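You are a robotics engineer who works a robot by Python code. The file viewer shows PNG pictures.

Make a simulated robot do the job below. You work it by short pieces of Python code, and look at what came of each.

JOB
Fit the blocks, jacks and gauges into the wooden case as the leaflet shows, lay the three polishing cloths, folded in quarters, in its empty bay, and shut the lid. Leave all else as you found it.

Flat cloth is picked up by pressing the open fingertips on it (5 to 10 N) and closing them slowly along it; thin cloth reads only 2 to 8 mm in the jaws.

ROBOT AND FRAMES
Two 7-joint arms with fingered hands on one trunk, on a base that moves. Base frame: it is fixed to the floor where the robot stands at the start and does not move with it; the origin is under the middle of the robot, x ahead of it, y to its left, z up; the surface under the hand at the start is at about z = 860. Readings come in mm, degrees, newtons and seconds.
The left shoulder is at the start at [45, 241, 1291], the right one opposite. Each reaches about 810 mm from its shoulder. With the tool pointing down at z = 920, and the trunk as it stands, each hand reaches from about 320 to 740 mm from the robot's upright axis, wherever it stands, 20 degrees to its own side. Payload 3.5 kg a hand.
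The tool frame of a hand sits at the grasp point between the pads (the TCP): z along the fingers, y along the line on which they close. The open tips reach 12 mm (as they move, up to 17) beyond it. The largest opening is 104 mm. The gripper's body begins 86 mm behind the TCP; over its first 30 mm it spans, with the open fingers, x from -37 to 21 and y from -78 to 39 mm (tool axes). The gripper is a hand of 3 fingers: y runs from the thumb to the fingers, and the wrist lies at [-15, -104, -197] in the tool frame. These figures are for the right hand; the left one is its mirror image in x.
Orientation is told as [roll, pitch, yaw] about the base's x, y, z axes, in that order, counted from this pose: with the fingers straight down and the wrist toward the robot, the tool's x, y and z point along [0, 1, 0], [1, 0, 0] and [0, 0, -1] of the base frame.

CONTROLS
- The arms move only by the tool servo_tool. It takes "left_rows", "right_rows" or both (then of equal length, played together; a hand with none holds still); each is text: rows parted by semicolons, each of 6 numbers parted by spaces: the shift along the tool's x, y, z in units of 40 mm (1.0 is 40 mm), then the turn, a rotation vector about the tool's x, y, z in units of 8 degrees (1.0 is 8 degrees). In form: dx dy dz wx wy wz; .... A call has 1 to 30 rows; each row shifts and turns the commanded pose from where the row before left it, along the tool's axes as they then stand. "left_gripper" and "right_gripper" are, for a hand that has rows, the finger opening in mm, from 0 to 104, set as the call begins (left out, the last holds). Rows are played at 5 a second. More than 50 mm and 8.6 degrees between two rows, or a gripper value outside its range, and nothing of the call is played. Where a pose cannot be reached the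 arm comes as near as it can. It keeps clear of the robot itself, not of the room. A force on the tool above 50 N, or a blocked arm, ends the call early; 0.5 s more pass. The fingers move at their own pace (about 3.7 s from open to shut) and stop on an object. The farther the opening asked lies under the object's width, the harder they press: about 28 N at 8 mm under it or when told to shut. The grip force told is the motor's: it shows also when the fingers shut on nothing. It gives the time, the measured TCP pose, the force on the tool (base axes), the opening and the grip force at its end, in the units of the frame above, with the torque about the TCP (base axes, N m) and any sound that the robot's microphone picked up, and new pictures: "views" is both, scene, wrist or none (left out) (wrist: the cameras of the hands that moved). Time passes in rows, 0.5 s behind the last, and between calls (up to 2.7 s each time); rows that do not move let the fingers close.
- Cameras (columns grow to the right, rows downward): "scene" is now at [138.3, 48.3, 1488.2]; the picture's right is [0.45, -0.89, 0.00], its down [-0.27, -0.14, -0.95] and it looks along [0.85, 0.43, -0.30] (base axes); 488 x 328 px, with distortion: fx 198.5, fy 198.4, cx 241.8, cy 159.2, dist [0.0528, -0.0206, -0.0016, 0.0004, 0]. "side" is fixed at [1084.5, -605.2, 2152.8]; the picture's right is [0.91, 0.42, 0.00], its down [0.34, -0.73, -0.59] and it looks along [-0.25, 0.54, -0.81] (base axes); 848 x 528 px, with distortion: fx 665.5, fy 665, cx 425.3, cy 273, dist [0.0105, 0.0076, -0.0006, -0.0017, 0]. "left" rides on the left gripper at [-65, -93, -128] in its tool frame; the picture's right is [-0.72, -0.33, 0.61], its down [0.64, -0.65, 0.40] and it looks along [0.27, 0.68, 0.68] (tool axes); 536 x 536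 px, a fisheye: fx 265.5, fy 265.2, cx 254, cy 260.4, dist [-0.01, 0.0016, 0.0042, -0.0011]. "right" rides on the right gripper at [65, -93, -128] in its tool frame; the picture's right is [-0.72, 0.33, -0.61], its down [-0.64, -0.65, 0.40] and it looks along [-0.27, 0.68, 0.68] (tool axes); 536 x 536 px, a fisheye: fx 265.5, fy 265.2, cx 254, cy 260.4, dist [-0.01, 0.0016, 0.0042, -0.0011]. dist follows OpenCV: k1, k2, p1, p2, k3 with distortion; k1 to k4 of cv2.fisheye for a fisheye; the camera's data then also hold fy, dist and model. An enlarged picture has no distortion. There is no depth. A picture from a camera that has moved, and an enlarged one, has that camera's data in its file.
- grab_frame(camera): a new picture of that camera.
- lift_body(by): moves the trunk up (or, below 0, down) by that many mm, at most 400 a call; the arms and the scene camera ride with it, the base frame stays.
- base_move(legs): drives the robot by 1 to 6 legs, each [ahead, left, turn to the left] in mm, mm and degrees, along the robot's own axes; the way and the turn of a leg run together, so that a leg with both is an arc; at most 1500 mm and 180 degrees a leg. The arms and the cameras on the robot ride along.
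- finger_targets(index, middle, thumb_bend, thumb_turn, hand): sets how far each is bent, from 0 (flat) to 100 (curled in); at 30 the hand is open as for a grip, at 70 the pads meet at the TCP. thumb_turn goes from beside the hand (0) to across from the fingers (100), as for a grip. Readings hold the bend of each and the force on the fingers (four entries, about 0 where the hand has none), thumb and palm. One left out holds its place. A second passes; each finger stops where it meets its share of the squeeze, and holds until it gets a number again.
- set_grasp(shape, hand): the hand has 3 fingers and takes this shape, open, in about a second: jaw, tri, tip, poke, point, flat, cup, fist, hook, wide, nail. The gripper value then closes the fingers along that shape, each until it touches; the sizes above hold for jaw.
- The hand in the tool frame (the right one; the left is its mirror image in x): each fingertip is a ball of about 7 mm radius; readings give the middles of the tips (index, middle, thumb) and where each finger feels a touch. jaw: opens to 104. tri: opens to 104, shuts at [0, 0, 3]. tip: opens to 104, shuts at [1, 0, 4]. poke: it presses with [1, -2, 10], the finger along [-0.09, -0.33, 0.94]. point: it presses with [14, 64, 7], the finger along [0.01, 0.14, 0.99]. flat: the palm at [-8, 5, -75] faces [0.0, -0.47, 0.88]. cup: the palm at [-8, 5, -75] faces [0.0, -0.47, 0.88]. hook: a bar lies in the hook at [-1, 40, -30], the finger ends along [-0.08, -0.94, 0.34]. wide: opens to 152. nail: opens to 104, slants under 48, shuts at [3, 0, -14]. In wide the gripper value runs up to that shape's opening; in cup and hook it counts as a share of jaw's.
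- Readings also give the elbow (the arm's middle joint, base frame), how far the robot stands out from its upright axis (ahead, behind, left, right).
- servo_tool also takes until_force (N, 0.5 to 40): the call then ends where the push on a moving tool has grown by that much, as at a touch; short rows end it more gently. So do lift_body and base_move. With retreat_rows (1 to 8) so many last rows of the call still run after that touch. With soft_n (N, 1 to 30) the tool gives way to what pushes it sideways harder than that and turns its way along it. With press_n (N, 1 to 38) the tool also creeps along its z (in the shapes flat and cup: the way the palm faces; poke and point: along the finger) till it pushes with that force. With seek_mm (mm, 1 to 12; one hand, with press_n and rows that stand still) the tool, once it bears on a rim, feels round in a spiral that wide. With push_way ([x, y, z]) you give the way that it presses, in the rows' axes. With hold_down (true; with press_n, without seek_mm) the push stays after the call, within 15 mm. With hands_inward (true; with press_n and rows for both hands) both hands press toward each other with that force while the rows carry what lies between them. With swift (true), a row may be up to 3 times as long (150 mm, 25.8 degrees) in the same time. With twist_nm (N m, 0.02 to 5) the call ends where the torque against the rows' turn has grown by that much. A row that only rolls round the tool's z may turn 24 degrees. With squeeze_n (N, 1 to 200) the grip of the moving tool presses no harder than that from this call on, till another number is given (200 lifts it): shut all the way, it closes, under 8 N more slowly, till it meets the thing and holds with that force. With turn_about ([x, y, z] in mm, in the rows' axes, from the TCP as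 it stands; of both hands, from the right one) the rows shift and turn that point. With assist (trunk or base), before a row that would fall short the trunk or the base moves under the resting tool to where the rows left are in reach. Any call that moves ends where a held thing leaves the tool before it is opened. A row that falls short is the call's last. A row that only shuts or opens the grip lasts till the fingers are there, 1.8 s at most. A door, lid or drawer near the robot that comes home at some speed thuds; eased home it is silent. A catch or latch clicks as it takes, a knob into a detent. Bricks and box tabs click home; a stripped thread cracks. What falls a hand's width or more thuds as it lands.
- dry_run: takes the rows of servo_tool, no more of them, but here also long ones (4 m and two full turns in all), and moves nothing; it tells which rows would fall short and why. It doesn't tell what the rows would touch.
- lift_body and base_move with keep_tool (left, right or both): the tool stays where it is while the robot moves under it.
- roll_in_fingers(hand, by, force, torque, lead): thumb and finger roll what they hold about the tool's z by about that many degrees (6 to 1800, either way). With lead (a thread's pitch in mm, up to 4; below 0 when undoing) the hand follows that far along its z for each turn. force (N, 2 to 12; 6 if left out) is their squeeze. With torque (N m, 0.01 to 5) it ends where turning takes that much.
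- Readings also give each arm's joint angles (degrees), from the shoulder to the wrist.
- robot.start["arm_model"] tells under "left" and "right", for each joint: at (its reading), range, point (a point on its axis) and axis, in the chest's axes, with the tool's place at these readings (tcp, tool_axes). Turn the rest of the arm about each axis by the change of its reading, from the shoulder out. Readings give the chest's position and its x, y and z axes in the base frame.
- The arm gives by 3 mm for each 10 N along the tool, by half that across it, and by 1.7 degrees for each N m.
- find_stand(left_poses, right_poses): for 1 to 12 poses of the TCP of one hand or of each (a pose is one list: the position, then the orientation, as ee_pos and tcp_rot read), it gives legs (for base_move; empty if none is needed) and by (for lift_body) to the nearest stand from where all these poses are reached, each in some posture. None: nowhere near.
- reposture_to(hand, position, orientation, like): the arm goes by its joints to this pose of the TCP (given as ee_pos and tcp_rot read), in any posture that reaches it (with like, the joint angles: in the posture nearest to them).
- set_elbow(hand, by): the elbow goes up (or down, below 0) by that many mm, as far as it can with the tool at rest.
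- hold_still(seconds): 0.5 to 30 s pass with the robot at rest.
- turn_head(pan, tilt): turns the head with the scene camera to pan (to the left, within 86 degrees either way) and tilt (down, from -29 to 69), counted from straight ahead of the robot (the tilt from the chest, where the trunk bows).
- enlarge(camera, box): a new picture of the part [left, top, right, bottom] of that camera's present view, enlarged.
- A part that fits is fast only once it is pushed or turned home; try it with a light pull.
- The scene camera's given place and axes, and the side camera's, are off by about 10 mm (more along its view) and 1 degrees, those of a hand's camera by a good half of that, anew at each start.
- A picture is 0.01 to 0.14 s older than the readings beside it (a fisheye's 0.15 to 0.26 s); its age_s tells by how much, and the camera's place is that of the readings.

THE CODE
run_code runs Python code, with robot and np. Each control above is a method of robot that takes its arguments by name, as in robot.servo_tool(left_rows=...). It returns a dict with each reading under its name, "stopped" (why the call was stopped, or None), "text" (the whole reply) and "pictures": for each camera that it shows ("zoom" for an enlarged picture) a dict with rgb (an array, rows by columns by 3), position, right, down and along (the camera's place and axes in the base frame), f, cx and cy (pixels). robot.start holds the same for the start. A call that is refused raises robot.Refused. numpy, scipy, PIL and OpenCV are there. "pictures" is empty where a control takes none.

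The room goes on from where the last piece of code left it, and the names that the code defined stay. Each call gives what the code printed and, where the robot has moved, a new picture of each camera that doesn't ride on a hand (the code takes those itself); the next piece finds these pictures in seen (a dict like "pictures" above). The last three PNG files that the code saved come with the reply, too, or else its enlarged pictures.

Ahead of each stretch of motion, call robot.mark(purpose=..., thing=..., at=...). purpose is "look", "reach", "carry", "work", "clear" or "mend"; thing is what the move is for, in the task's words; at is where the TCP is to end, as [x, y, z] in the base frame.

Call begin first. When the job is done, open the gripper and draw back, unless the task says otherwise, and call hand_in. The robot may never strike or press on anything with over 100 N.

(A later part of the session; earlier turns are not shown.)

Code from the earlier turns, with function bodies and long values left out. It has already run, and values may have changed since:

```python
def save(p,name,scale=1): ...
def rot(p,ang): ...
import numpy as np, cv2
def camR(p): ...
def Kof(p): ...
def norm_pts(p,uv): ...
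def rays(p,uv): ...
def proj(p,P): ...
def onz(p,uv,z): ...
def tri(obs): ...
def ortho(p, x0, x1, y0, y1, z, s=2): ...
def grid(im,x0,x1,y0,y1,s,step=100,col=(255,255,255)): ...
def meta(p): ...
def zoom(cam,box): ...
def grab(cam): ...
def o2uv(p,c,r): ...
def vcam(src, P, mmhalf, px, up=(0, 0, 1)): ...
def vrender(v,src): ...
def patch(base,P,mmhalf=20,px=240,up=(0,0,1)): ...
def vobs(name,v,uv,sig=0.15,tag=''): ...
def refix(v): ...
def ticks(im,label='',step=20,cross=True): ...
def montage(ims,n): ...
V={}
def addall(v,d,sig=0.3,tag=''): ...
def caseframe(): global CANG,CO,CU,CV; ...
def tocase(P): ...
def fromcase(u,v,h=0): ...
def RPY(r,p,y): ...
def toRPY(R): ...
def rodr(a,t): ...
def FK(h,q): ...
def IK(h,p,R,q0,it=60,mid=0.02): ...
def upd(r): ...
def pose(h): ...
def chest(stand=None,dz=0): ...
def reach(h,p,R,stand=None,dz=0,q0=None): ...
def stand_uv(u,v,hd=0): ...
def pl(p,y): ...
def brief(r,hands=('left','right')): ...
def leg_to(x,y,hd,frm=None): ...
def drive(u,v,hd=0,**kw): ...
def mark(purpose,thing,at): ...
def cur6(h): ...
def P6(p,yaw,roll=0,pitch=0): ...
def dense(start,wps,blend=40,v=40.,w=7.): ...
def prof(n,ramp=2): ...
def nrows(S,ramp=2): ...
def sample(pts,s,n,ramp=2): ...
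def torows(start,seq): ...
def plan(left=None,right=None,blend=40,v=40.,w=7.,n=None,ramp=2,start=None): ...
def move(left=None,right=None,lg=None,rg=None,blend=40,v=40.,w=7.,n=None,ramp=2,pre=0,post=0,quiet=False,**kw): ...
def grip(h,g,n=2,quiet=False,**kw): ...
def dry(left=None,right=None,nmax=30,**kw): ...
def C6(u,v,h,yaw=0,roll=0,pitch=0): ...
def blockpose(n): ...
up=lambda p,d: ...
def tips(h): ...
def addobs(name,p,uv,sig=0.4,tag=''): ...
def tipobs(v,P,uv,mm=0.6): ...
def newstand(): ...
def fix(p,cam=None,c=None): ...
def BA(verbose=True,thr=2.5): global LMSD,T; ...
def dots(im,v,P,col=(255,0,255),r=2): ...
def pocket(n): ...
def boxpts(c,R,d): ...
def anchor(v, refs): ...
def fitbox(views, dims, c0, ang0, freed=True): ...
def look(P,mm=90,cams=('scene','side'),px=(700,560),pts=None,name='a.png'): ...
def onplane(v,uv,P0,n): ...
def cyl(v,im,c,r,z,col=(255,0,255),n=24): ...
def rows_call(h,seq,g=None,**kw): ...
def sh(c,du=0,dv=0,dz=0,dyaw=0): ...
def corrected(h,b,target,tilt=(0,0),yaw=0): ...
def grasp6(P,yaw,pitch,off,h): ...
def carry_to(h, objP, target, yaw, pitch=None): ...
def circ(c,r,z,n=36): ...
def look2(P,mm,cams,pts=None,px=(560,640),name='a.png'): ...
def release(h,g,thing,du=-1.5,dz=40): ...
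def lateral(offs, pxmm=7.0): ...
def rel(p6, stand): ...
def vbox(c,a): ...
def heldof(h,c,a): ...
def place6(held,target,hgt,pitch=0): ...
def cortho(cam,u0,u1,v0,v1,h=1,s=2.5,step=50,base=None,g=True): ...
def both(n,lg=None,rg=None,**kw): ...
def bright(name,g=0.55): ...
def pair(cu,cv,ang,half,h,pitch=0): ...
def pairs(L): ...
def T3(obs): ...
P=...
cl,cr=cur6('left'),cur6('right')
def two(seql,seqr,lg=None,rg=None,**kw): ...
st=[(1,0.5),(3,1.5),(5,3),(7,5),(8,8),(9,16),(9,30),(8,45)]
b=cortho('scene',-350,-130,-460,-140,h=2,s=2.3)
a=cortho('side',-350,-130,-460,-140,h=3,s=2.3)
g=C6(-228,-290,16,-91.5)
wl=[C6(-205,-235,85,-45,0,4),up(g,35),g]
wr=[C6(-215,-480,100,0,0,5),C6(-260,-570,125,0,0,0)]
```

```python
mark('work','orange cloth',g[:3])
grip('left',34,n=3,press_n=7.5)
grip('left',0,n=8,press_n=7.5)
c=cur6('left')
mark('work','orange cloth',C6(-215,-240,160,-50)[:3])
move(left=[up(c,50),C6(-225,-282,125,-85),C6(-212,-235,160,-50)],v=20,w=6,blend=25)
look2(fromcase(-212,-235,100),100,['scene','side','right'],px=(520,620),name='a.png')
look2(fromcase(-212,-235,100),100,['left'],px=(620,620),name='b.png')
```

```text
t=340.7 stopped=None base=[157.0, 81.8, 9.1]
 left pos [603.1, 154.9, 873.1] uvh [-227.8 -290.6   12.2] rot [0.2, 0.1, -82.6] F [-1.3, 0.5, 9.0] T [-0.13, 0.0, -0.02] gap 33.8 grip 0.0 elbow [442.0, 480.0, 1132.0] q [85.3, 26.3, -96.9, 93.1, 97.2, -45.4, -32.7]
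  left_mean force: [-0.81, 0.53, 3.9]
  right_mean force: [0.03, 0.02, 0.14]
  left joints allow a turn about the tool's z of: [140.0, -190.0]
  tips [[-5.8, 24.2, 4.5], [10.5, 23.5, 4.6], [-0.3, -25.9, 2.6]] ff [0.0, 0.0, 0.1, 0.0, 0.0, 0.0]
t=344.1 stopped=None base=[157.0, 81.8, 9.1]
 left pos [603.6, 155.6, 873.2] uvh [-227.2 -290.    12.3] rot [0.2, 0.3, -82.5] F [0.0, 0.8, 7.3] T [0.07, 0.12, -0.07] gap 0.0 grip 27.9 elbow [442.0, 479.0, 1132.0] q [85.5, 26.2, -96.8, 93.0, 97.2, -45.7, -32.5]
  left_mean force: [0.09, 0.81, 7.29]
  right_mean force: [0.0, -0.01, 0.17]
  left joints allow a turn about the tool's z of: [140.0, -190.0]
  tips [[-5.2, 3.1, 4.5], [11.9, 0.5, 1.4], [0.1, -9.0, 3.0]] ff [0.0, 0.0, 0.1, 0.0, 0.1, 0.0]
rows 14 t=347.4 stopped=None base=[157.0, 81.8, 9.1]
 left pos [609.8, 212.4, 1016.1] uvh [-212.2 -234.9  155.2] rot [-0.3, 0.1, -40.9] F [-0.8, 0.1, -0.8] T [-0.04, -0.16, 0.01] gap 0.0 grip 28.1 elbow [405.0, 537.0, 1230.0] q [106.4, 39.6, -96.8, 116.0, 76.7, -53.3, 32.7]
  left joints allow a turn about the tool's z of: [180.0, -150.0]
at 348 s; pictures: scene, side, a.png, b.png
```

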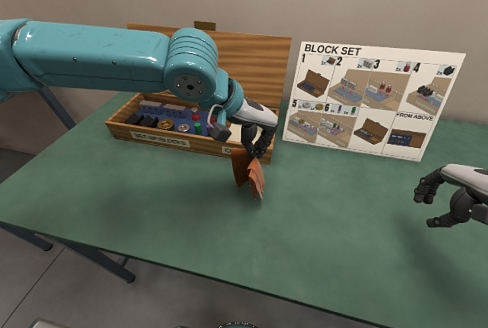

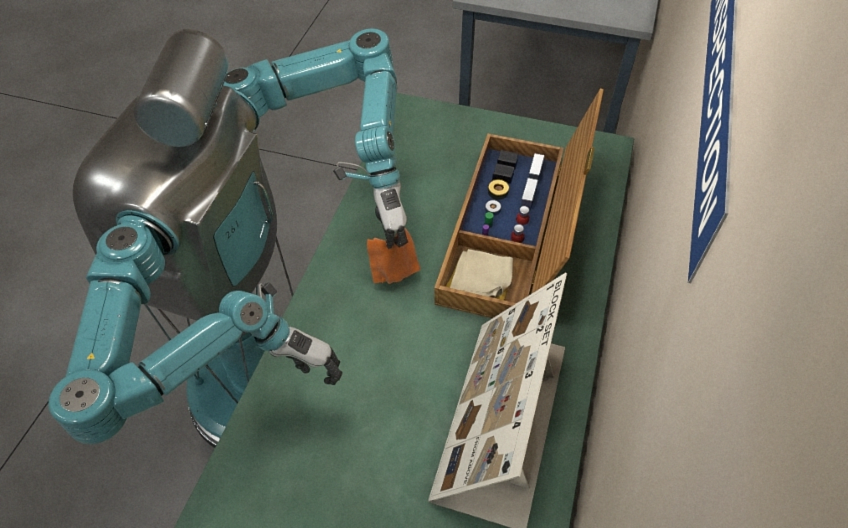

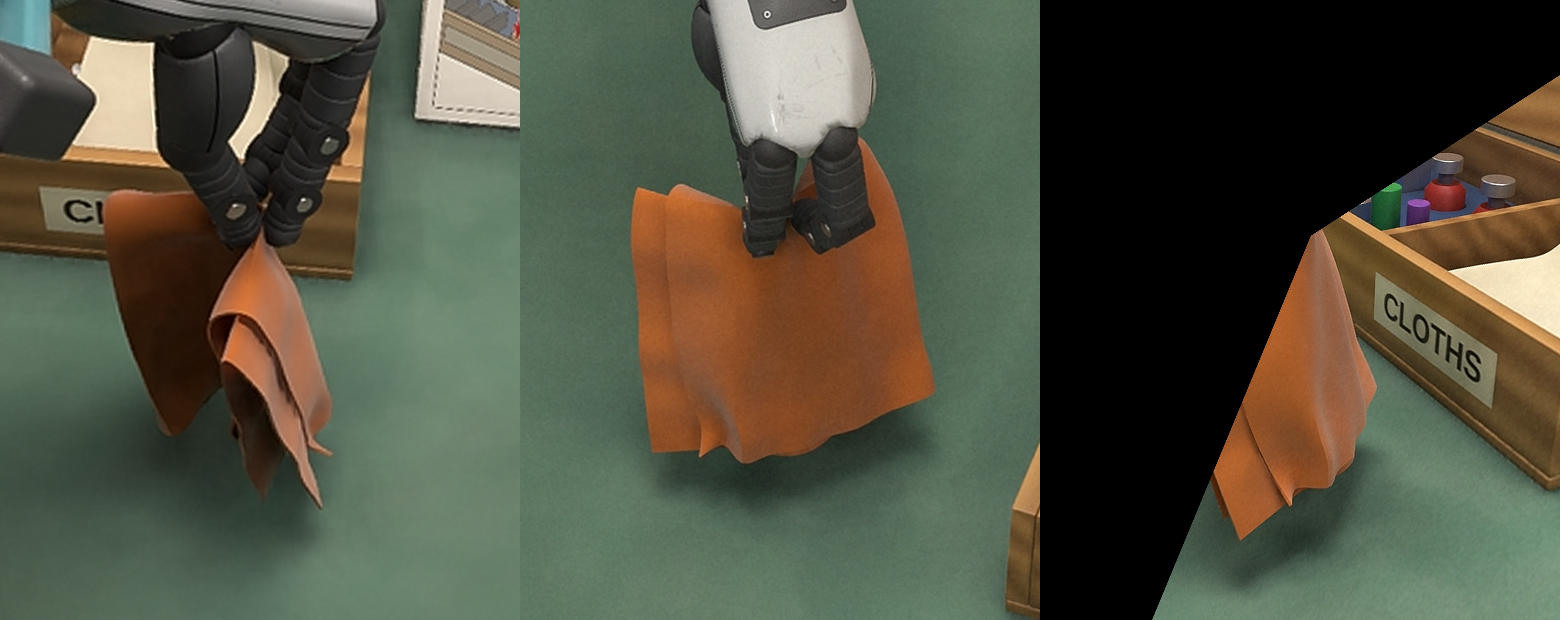

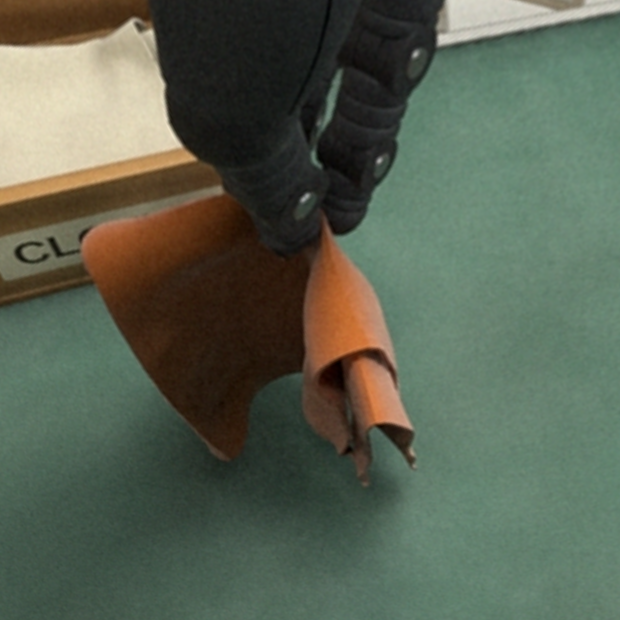

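```python
wl=[C6(-185,-185,170,-8),C6(-120,-180,166,-3),C6(-50,-180,138,-2),C6(-2,-180,92,0,0,-2)]
dry(left=wl+[C6(26,-178,64,5,0,-2),C6(42,-178,50,8,0,-2)],nmax=24)
mark('carry','orange cloth',C6(42,-178,50)[:3])
move(left=wl,v=20,w=6.5,blend=25)
look2(fromcase(-40,-180,65),110,['scene','side','left'],px=(520,620),name='a.png')
```

```text
left waypoints at rows [9, 12, 16, 19, 22, 25]
every row is in reach
left fingertips at the last pose, as now bent (base frame): [[858.0, 302.0, 908.0], [849.0, 320.0, 910.0], [845.0, 306.0, 909.0]]
rows 19 t=353.0 stopped=None base=[157.0, 81.8, 9.1]
 left pos [809.5, 298.7, 953.6] uvh [  -1.5 -180.7   92.7] rot [0.0, -2.2, 8.5] F [-1.5, 0.5, -0.7] T [-0.07, -0.23, -0.06] gap 0.0 grip 27.4 elbow [465.0, 449.0, 1191.0] q [97.8, 19.5, -100.4, 68.2, 59.9, -56.7, 60.8]
  left joints allow a turn about the tool's z of: [60.0, -60.0]
at 353 s; pictures: scene, side, a.png
```

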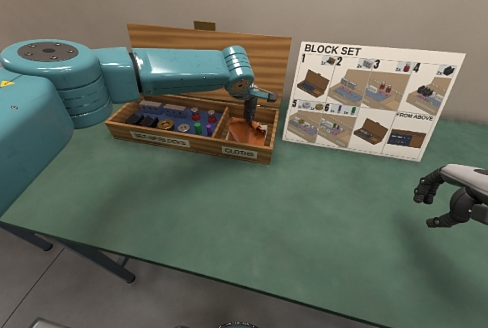

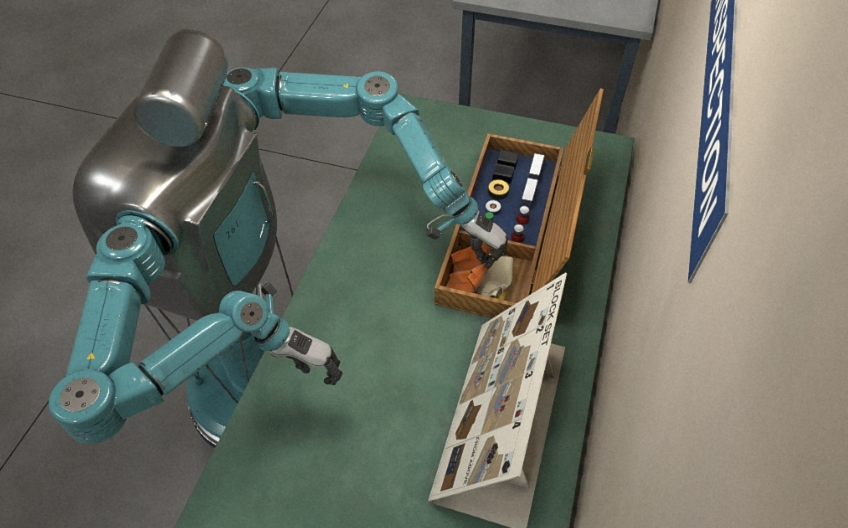

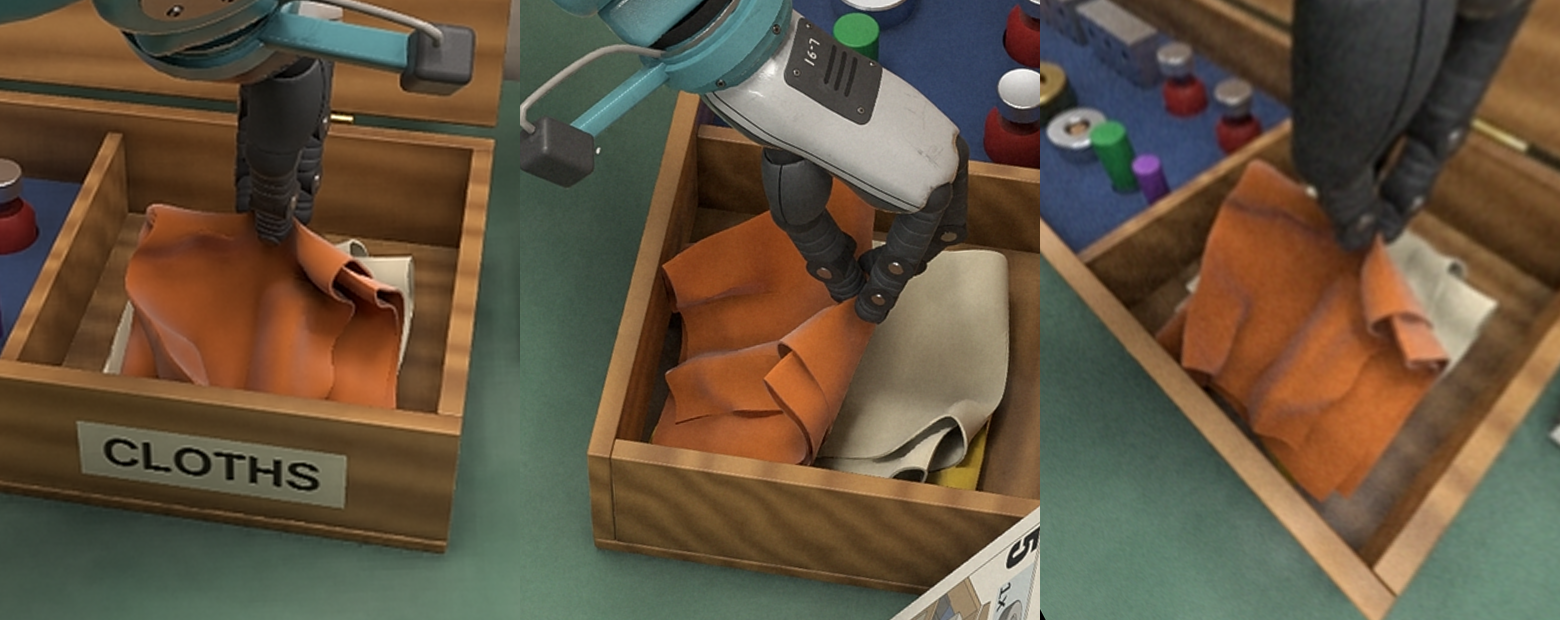

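```python
mark('carry','orange cloth',C6(42,-178,50)[:3])
move(left=[C6(26,-179,68,5,0,-2),C6(42,-178,52,10,0,-2)],v=11,w=4,blend=10)
look2(fromcase(0,-180,45),100,['scene','side','left'],px=(520,620),name='a.png')
```

```text
rows 8 t=355.0 stopped=None base=[157.0, 81.8, 9.1]
 left pos [851.9, 308.3, 912.7] uvh [  41.9 -177.8   51.8] rot [-0.1, -2.3, 19.2] F [-0.8, 0.7, -0.2] T [-0.1, -0.09, -0.1] gap 0.0 grip 27.7 elbow [483.0, 381.0, 1158.0] q [91.5, 6.2, -99.5, 41.6, 59.6, -54.0, 59.9]
  left joints allow a turn about the tool's z of: [40.0, -20.0]
at 355 s; pictures: scene, side, a.png
```

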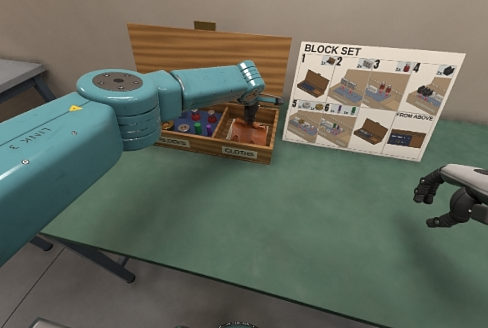

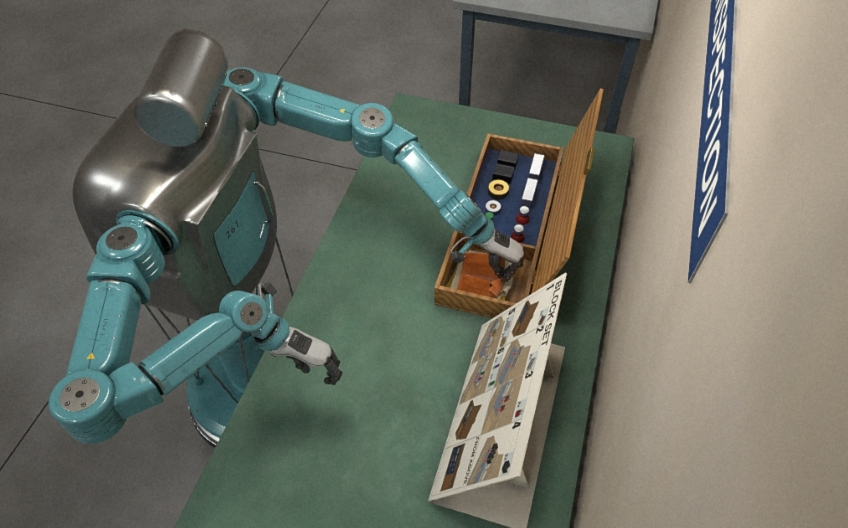

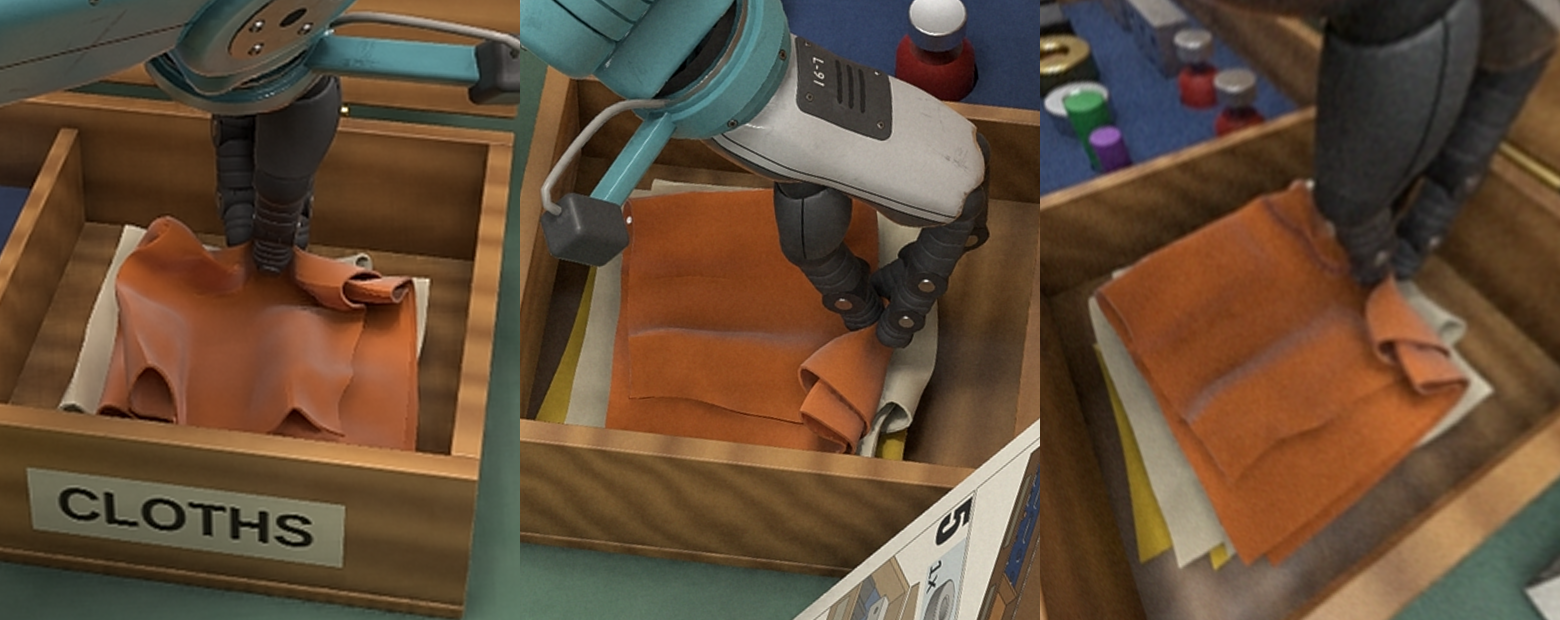

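```python
c=cur6('left')
mark('clear','orange cloth',sh(c,-4,0,40)[:3])
rows_call('left',[sh(c,-0.5,0,0.3),sh(c,-1,0,1),sh(c,-1.5,0,2),sh(c,-2,0,6),sh(c,-2,0,16),sh(c,-3,0,30),sh(c,-4,0,42)],22)
look2(fromcase(0,-180,45),100,['scene','side','left'],px=(520,620),name='a.png')
```

```text
t=357.5 stopped=None base=[157.0, 81.8, 9.1]
 left pos [847.6, 308.5, 955.2] uvh [  37.7 -176.9   94.3] rot [-0.1, -1.9, 19.3] F [-0.5, 0.1, -1.3] T [0.01, -0.17, -0.05] gap 22.2 grip 0.1 elbow [482.0, 396.0, 1181.0] q [95.5, 8.9, -97.2, 47.3, 60.7, -59.3, 59.4]
  left joints allow a turn about the tool's z of: [50.0, -20.0]
at 358 s; pictures: scene, side, a.png
```

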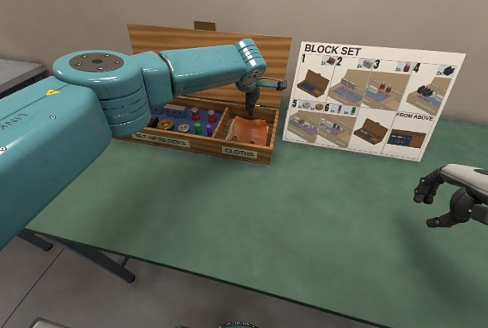

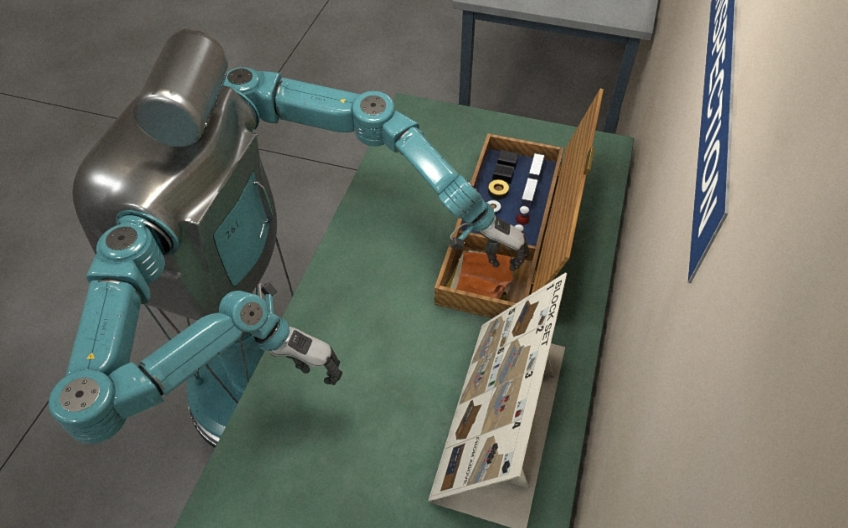

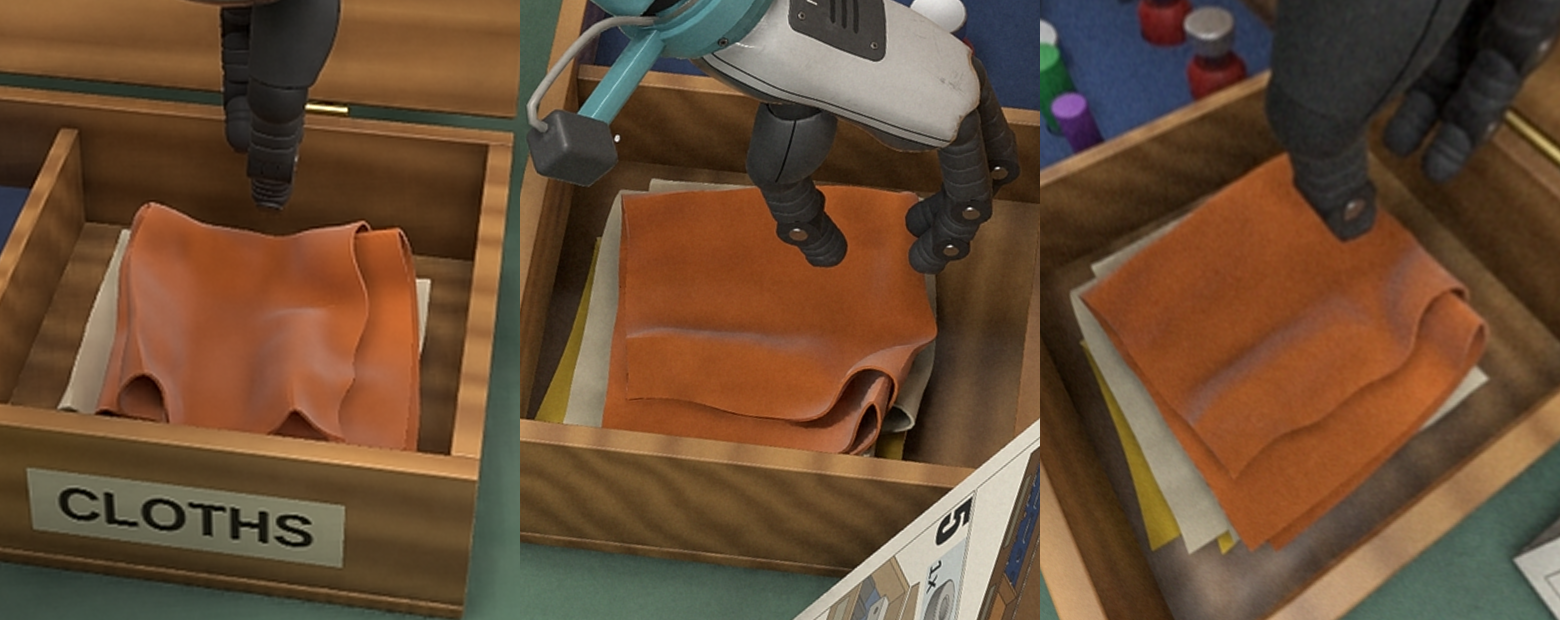

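```python
look2(fromcase(20,-190,50),70,['scene','side','left'],px=(520,620),name='a.png')
save(np.hstack([grab('right')['rgb'],grab('left')['rgb']]),'b.png')
```

```text
at 358 s; pictures: a.png, b.png
```

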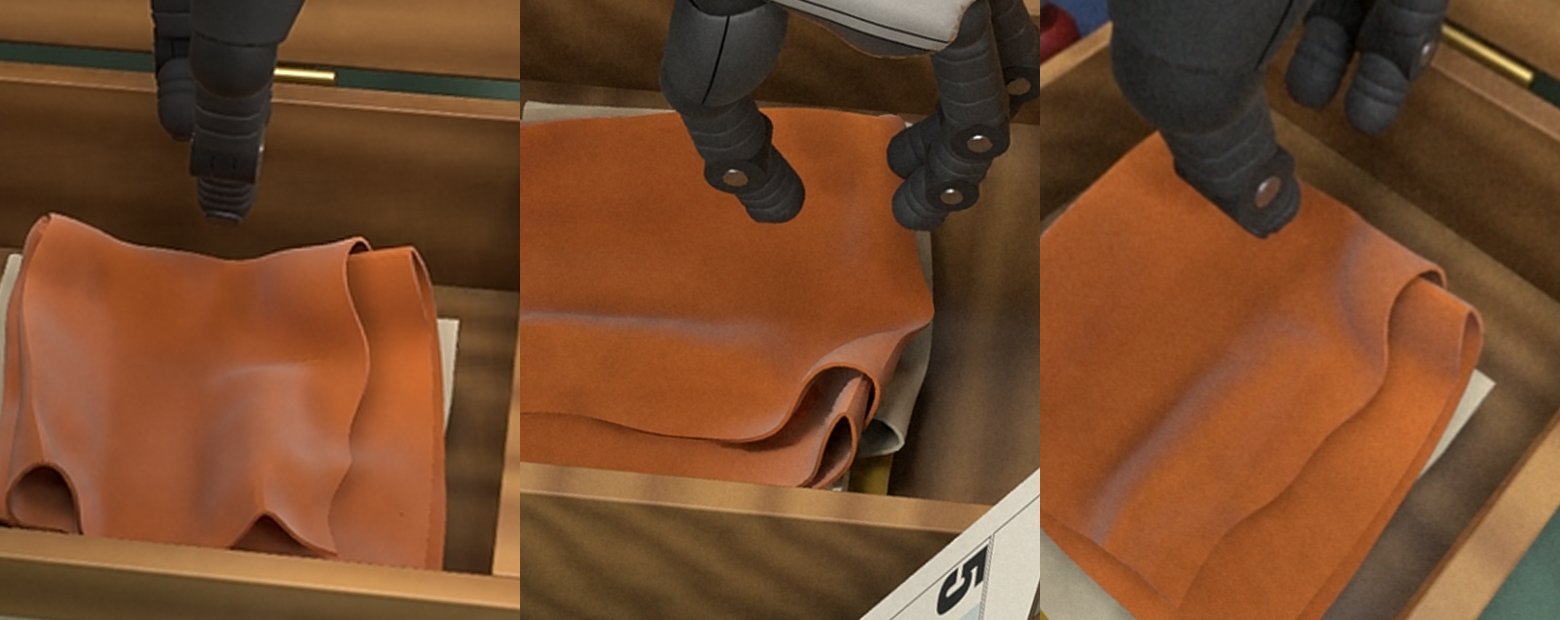

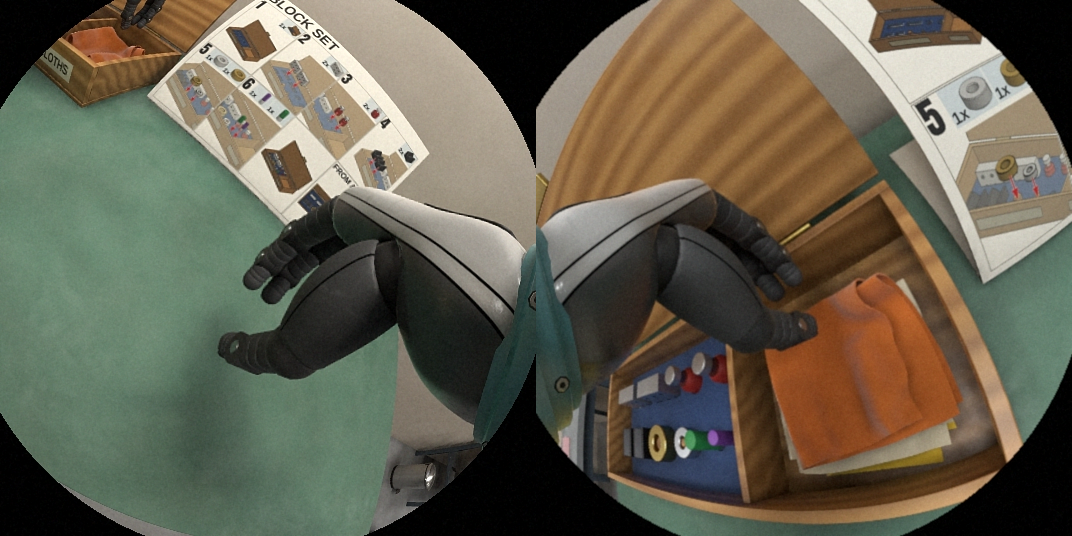

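```python
print('outer loop',T3([('c',(360,238)),('s',(845-520,365)),('l',(1432-1040,270))]))
print('inner loop',T3([('c',(414,249)),('s',(846-520,414)),('l',(1474-1040,308))]))
print('left back',T3([('c',(48,214)),('s',(890-520,116))]))
look2(fromcase(10,-180,55),90,['right'],px=(900,700),name='a.png')
```

```text
outer loop (array([  42.1, -214.1,   62.8]), [1.9, 2.2, 3.8])
inner loop (array([  43.4, -228.1,   59.3]), [1.9, 1.5, 3.2])
left back (array([  43.3, -127.3,   58.8]), [0.0, 0.0])
at 358 s; pictures: a.png
```

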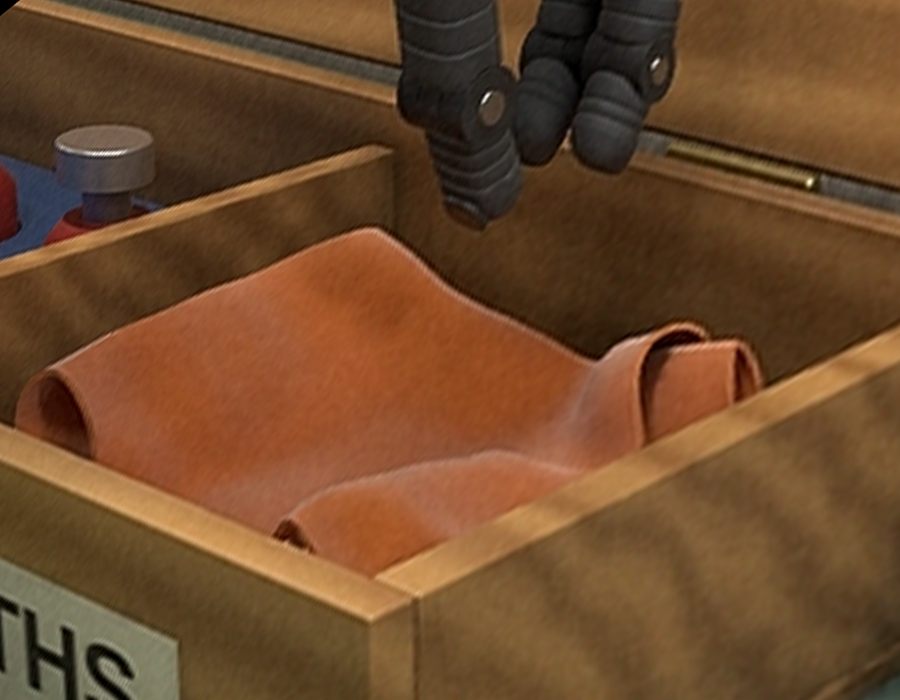

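```python
wl=[C6(8,-208,78,4,0,-2),C6(4,-214,60,2,0,-2),C6(24,-214,56,2,0,-2),C6(41,-214,47,2,0,-2)]
dry(left=wl,nmax=24)
mark('work','orange cloth',wl[-1][:3])
move(left=wl[:2],v=16,blend=10)
move(left=wl[2:],v=8,blend=8,until_force=5)
look2(fromcase(30,-200,50),70,['scene','side','left'],px=(520,620),name='a.png')
```

```text
left waypoints at rows [9, 14, 19, 25]
every row is in reach
left fingertips at the last pose, as now bent (base frame): [[876.0, 269.0, 904.0], [873.0, 286.0, 904.0], [839.0, 268.0, 904.0]]
rows 7 t=359.4 stopped=None base=[157.0, 81.8, 9.1]
 left pos [820.4, 265.8, 919.8] uvh [   4.1 -214.9   58.9] rot [0.1, -2.2, 10.8] F [-0.4, 1.0, -0.7] T [-0.12, -0.1, -0.08] gap 22.2 grip 0.0 elbow [478.0, 409.0, 1170.0] q [93.6, 11.5, -100.7, 59.6, 56.7, -56.1, 64.4]
  left joints allow a turn about the tool's z of: [60.0, -40.0]
rows 8 t=361.6 stopped=None base=[157.0, 81.8, 9.1]
 left pos [856.8, 273.7, 908.2] uvh [  41.3 -212.7   47.3] rot [0.0, -2.0, 10.9] F [-0.7, -0.1, -1.0] T [0.0, -0.19, -0.01] gap 22.2 grip 0.1 elbow [485.0, 359.0, 1152.0] q [90.0, 2.0, -97.3, 36.2, 62.5, -50.1, 49.4]
  left joints allow a turn about the tool's z of: [30.0, -20.0]
at 362 s; pictures: scene, side, a.png
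```

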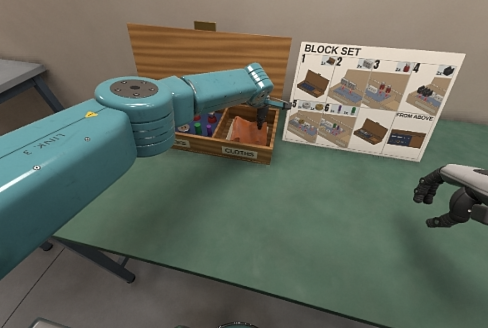

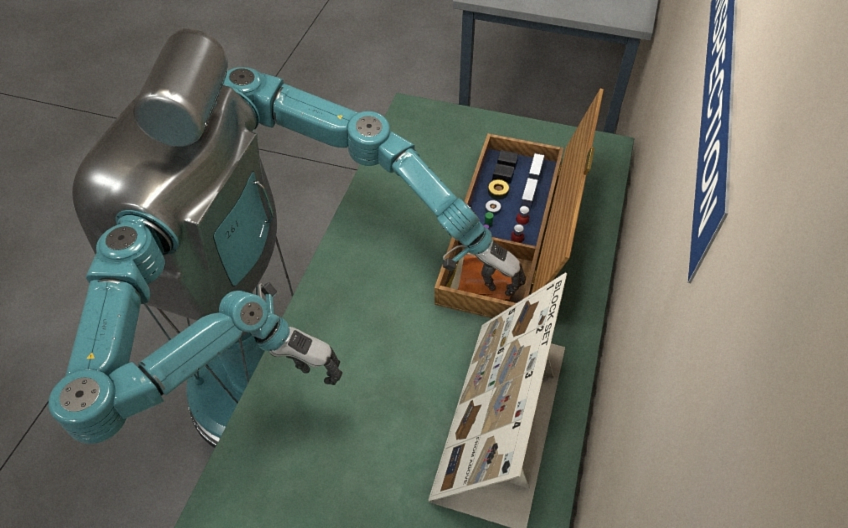

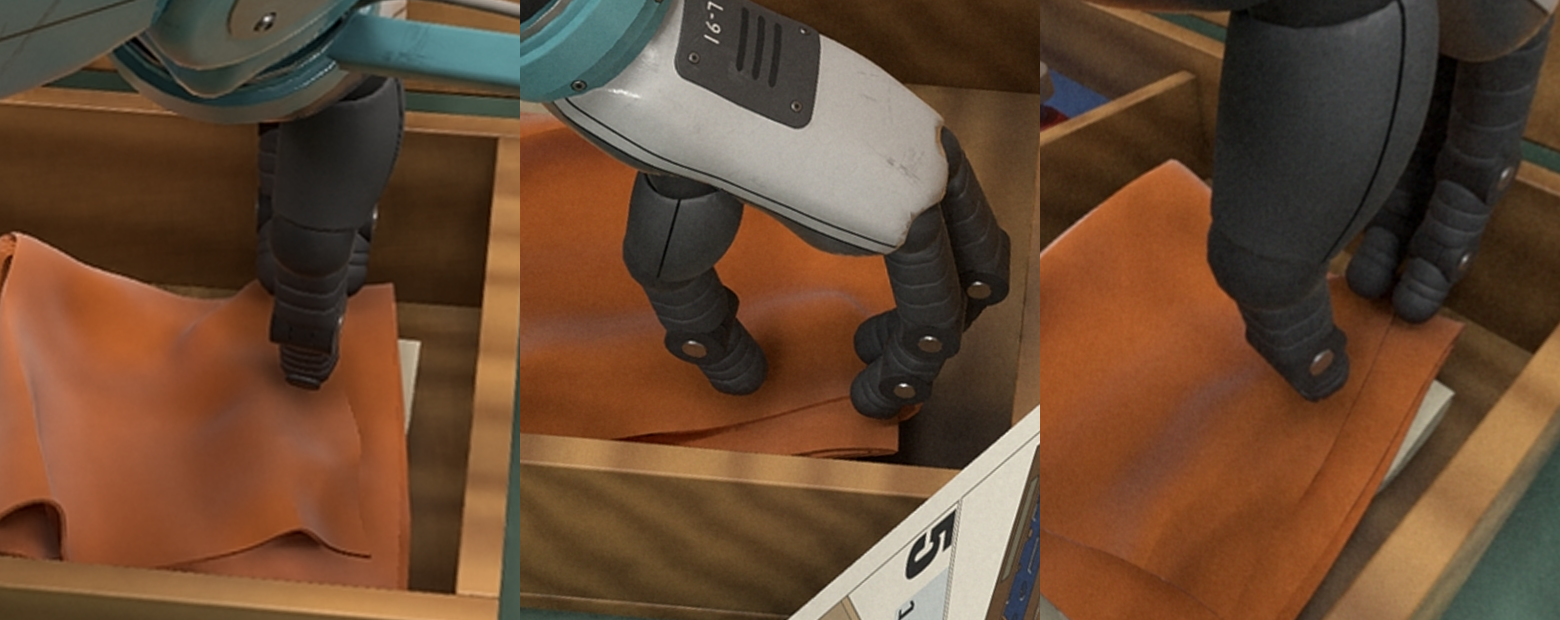

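```python
look2(fromcase(163,0,282),60,['scene','side'],px=(760,600),name='a.png')
look2(fromcase(130,-267,170),130,['side','scene','right'],px=(520,700),name='b.png')
save(grab('scene')['rgb'],'c.png')
```

```text
at 362 s; pictures: a.png, b.png, c.png
```

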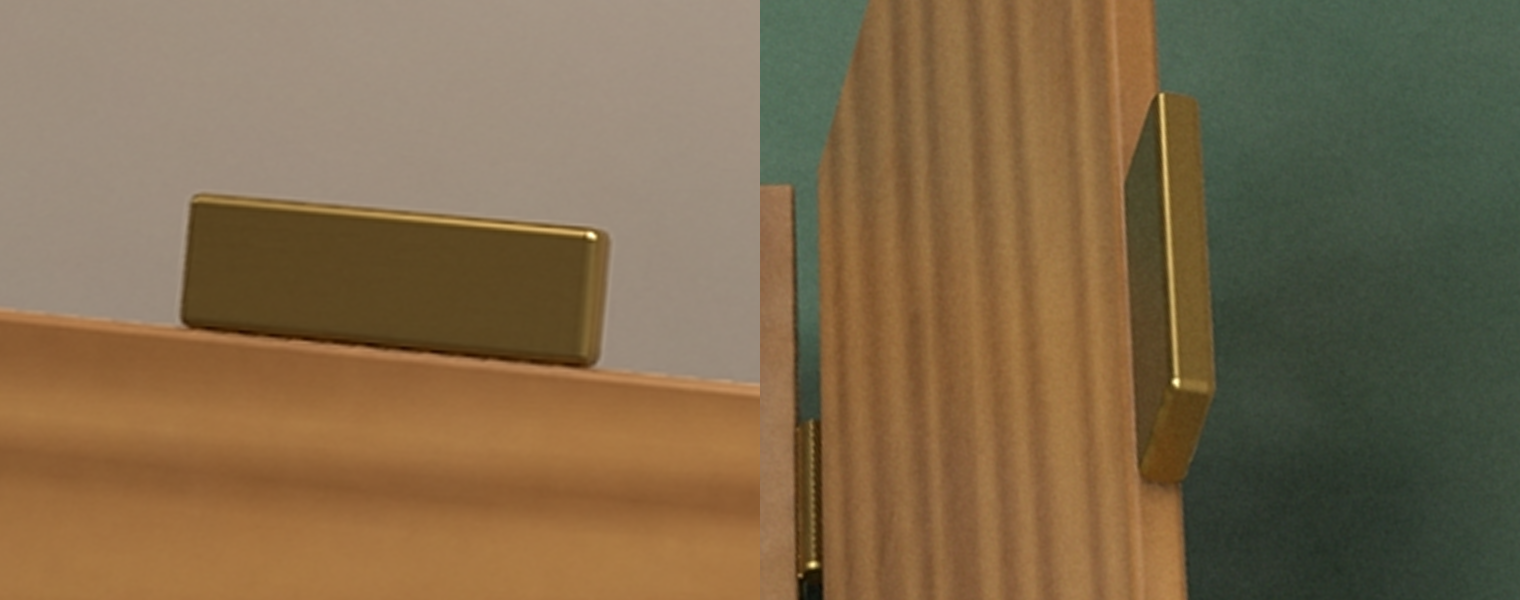

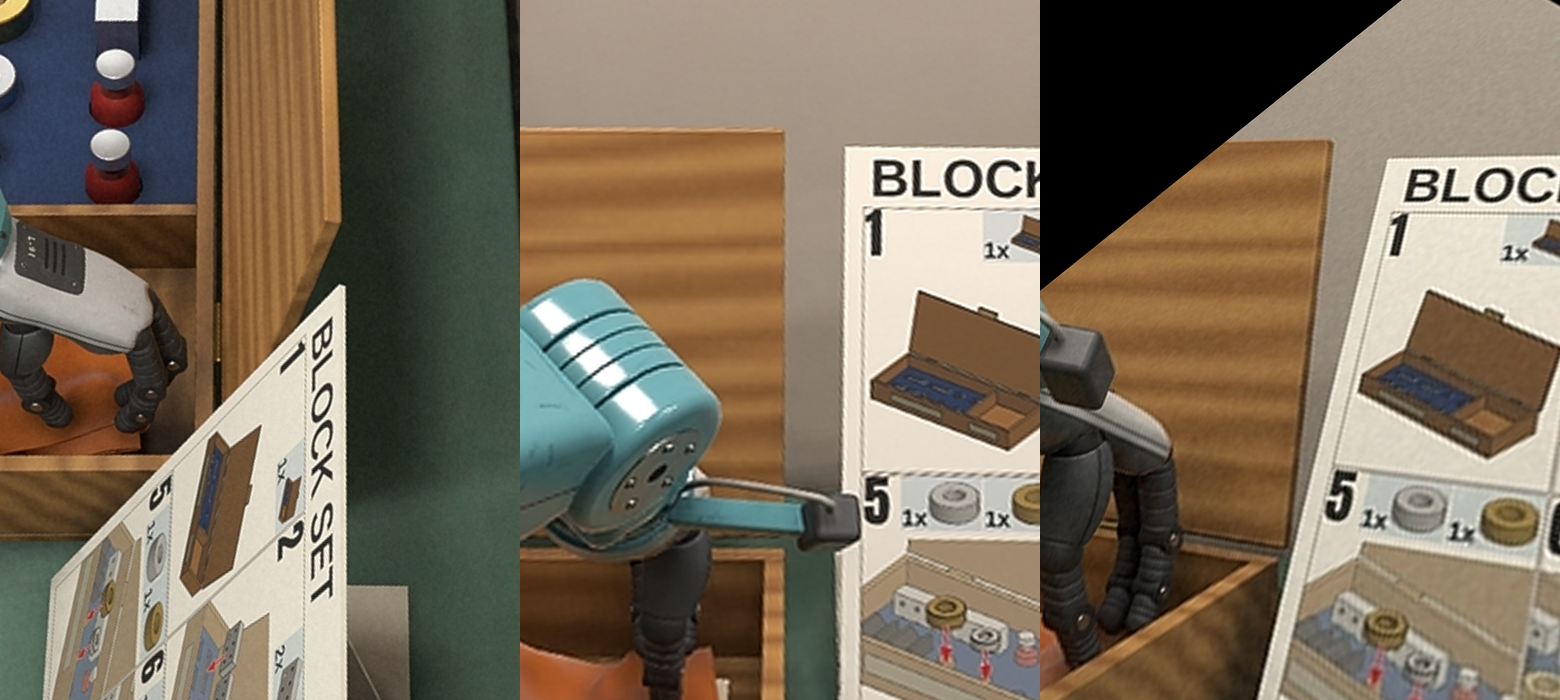

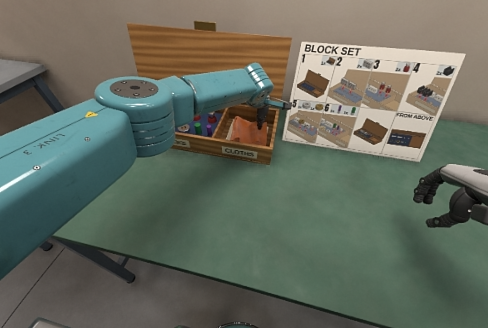

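```python
look2(fromcase(163,0,282),60,['scene','side'],px=(760,600),name='a.png')
for nm,a,b in [('TLf',(193,198),(1160,94)),('TRf',(593,234),(1176,384)),('BLf',(183,326),(1126,178)),('BRf',(588,365),(1140,472)),('TRb',(609,232),(1213,390))]:
    print(nm,T3([('c',a),('s',(b[0]-760,b[1]))]))
look2(fromcase(104,170,72),45,['scene','side'],px=(760,600),name='b.png')
Vh=dict(V)
look2(fromcase(104,-268,72),35,['scene','right','left'],px=(520,520),name='c.png')
```

```text
TLf (array([167.4,  34.1, 294.8]), [0.3, 0.3])
TRf (array([167.5, -33.8, 294.7]), [0.2, 0.2])
BLf (array([162.1,  34.4, 275.6]), [1.2, 1.2])
BRf (array([162. , -34.5, 275.7]), [1.0, 1.0])
TRb (array([173.2, -34.5, 293.9]), [0.2, 0.2])
at 362 s; pictures: a.png, b.png, c.png
```

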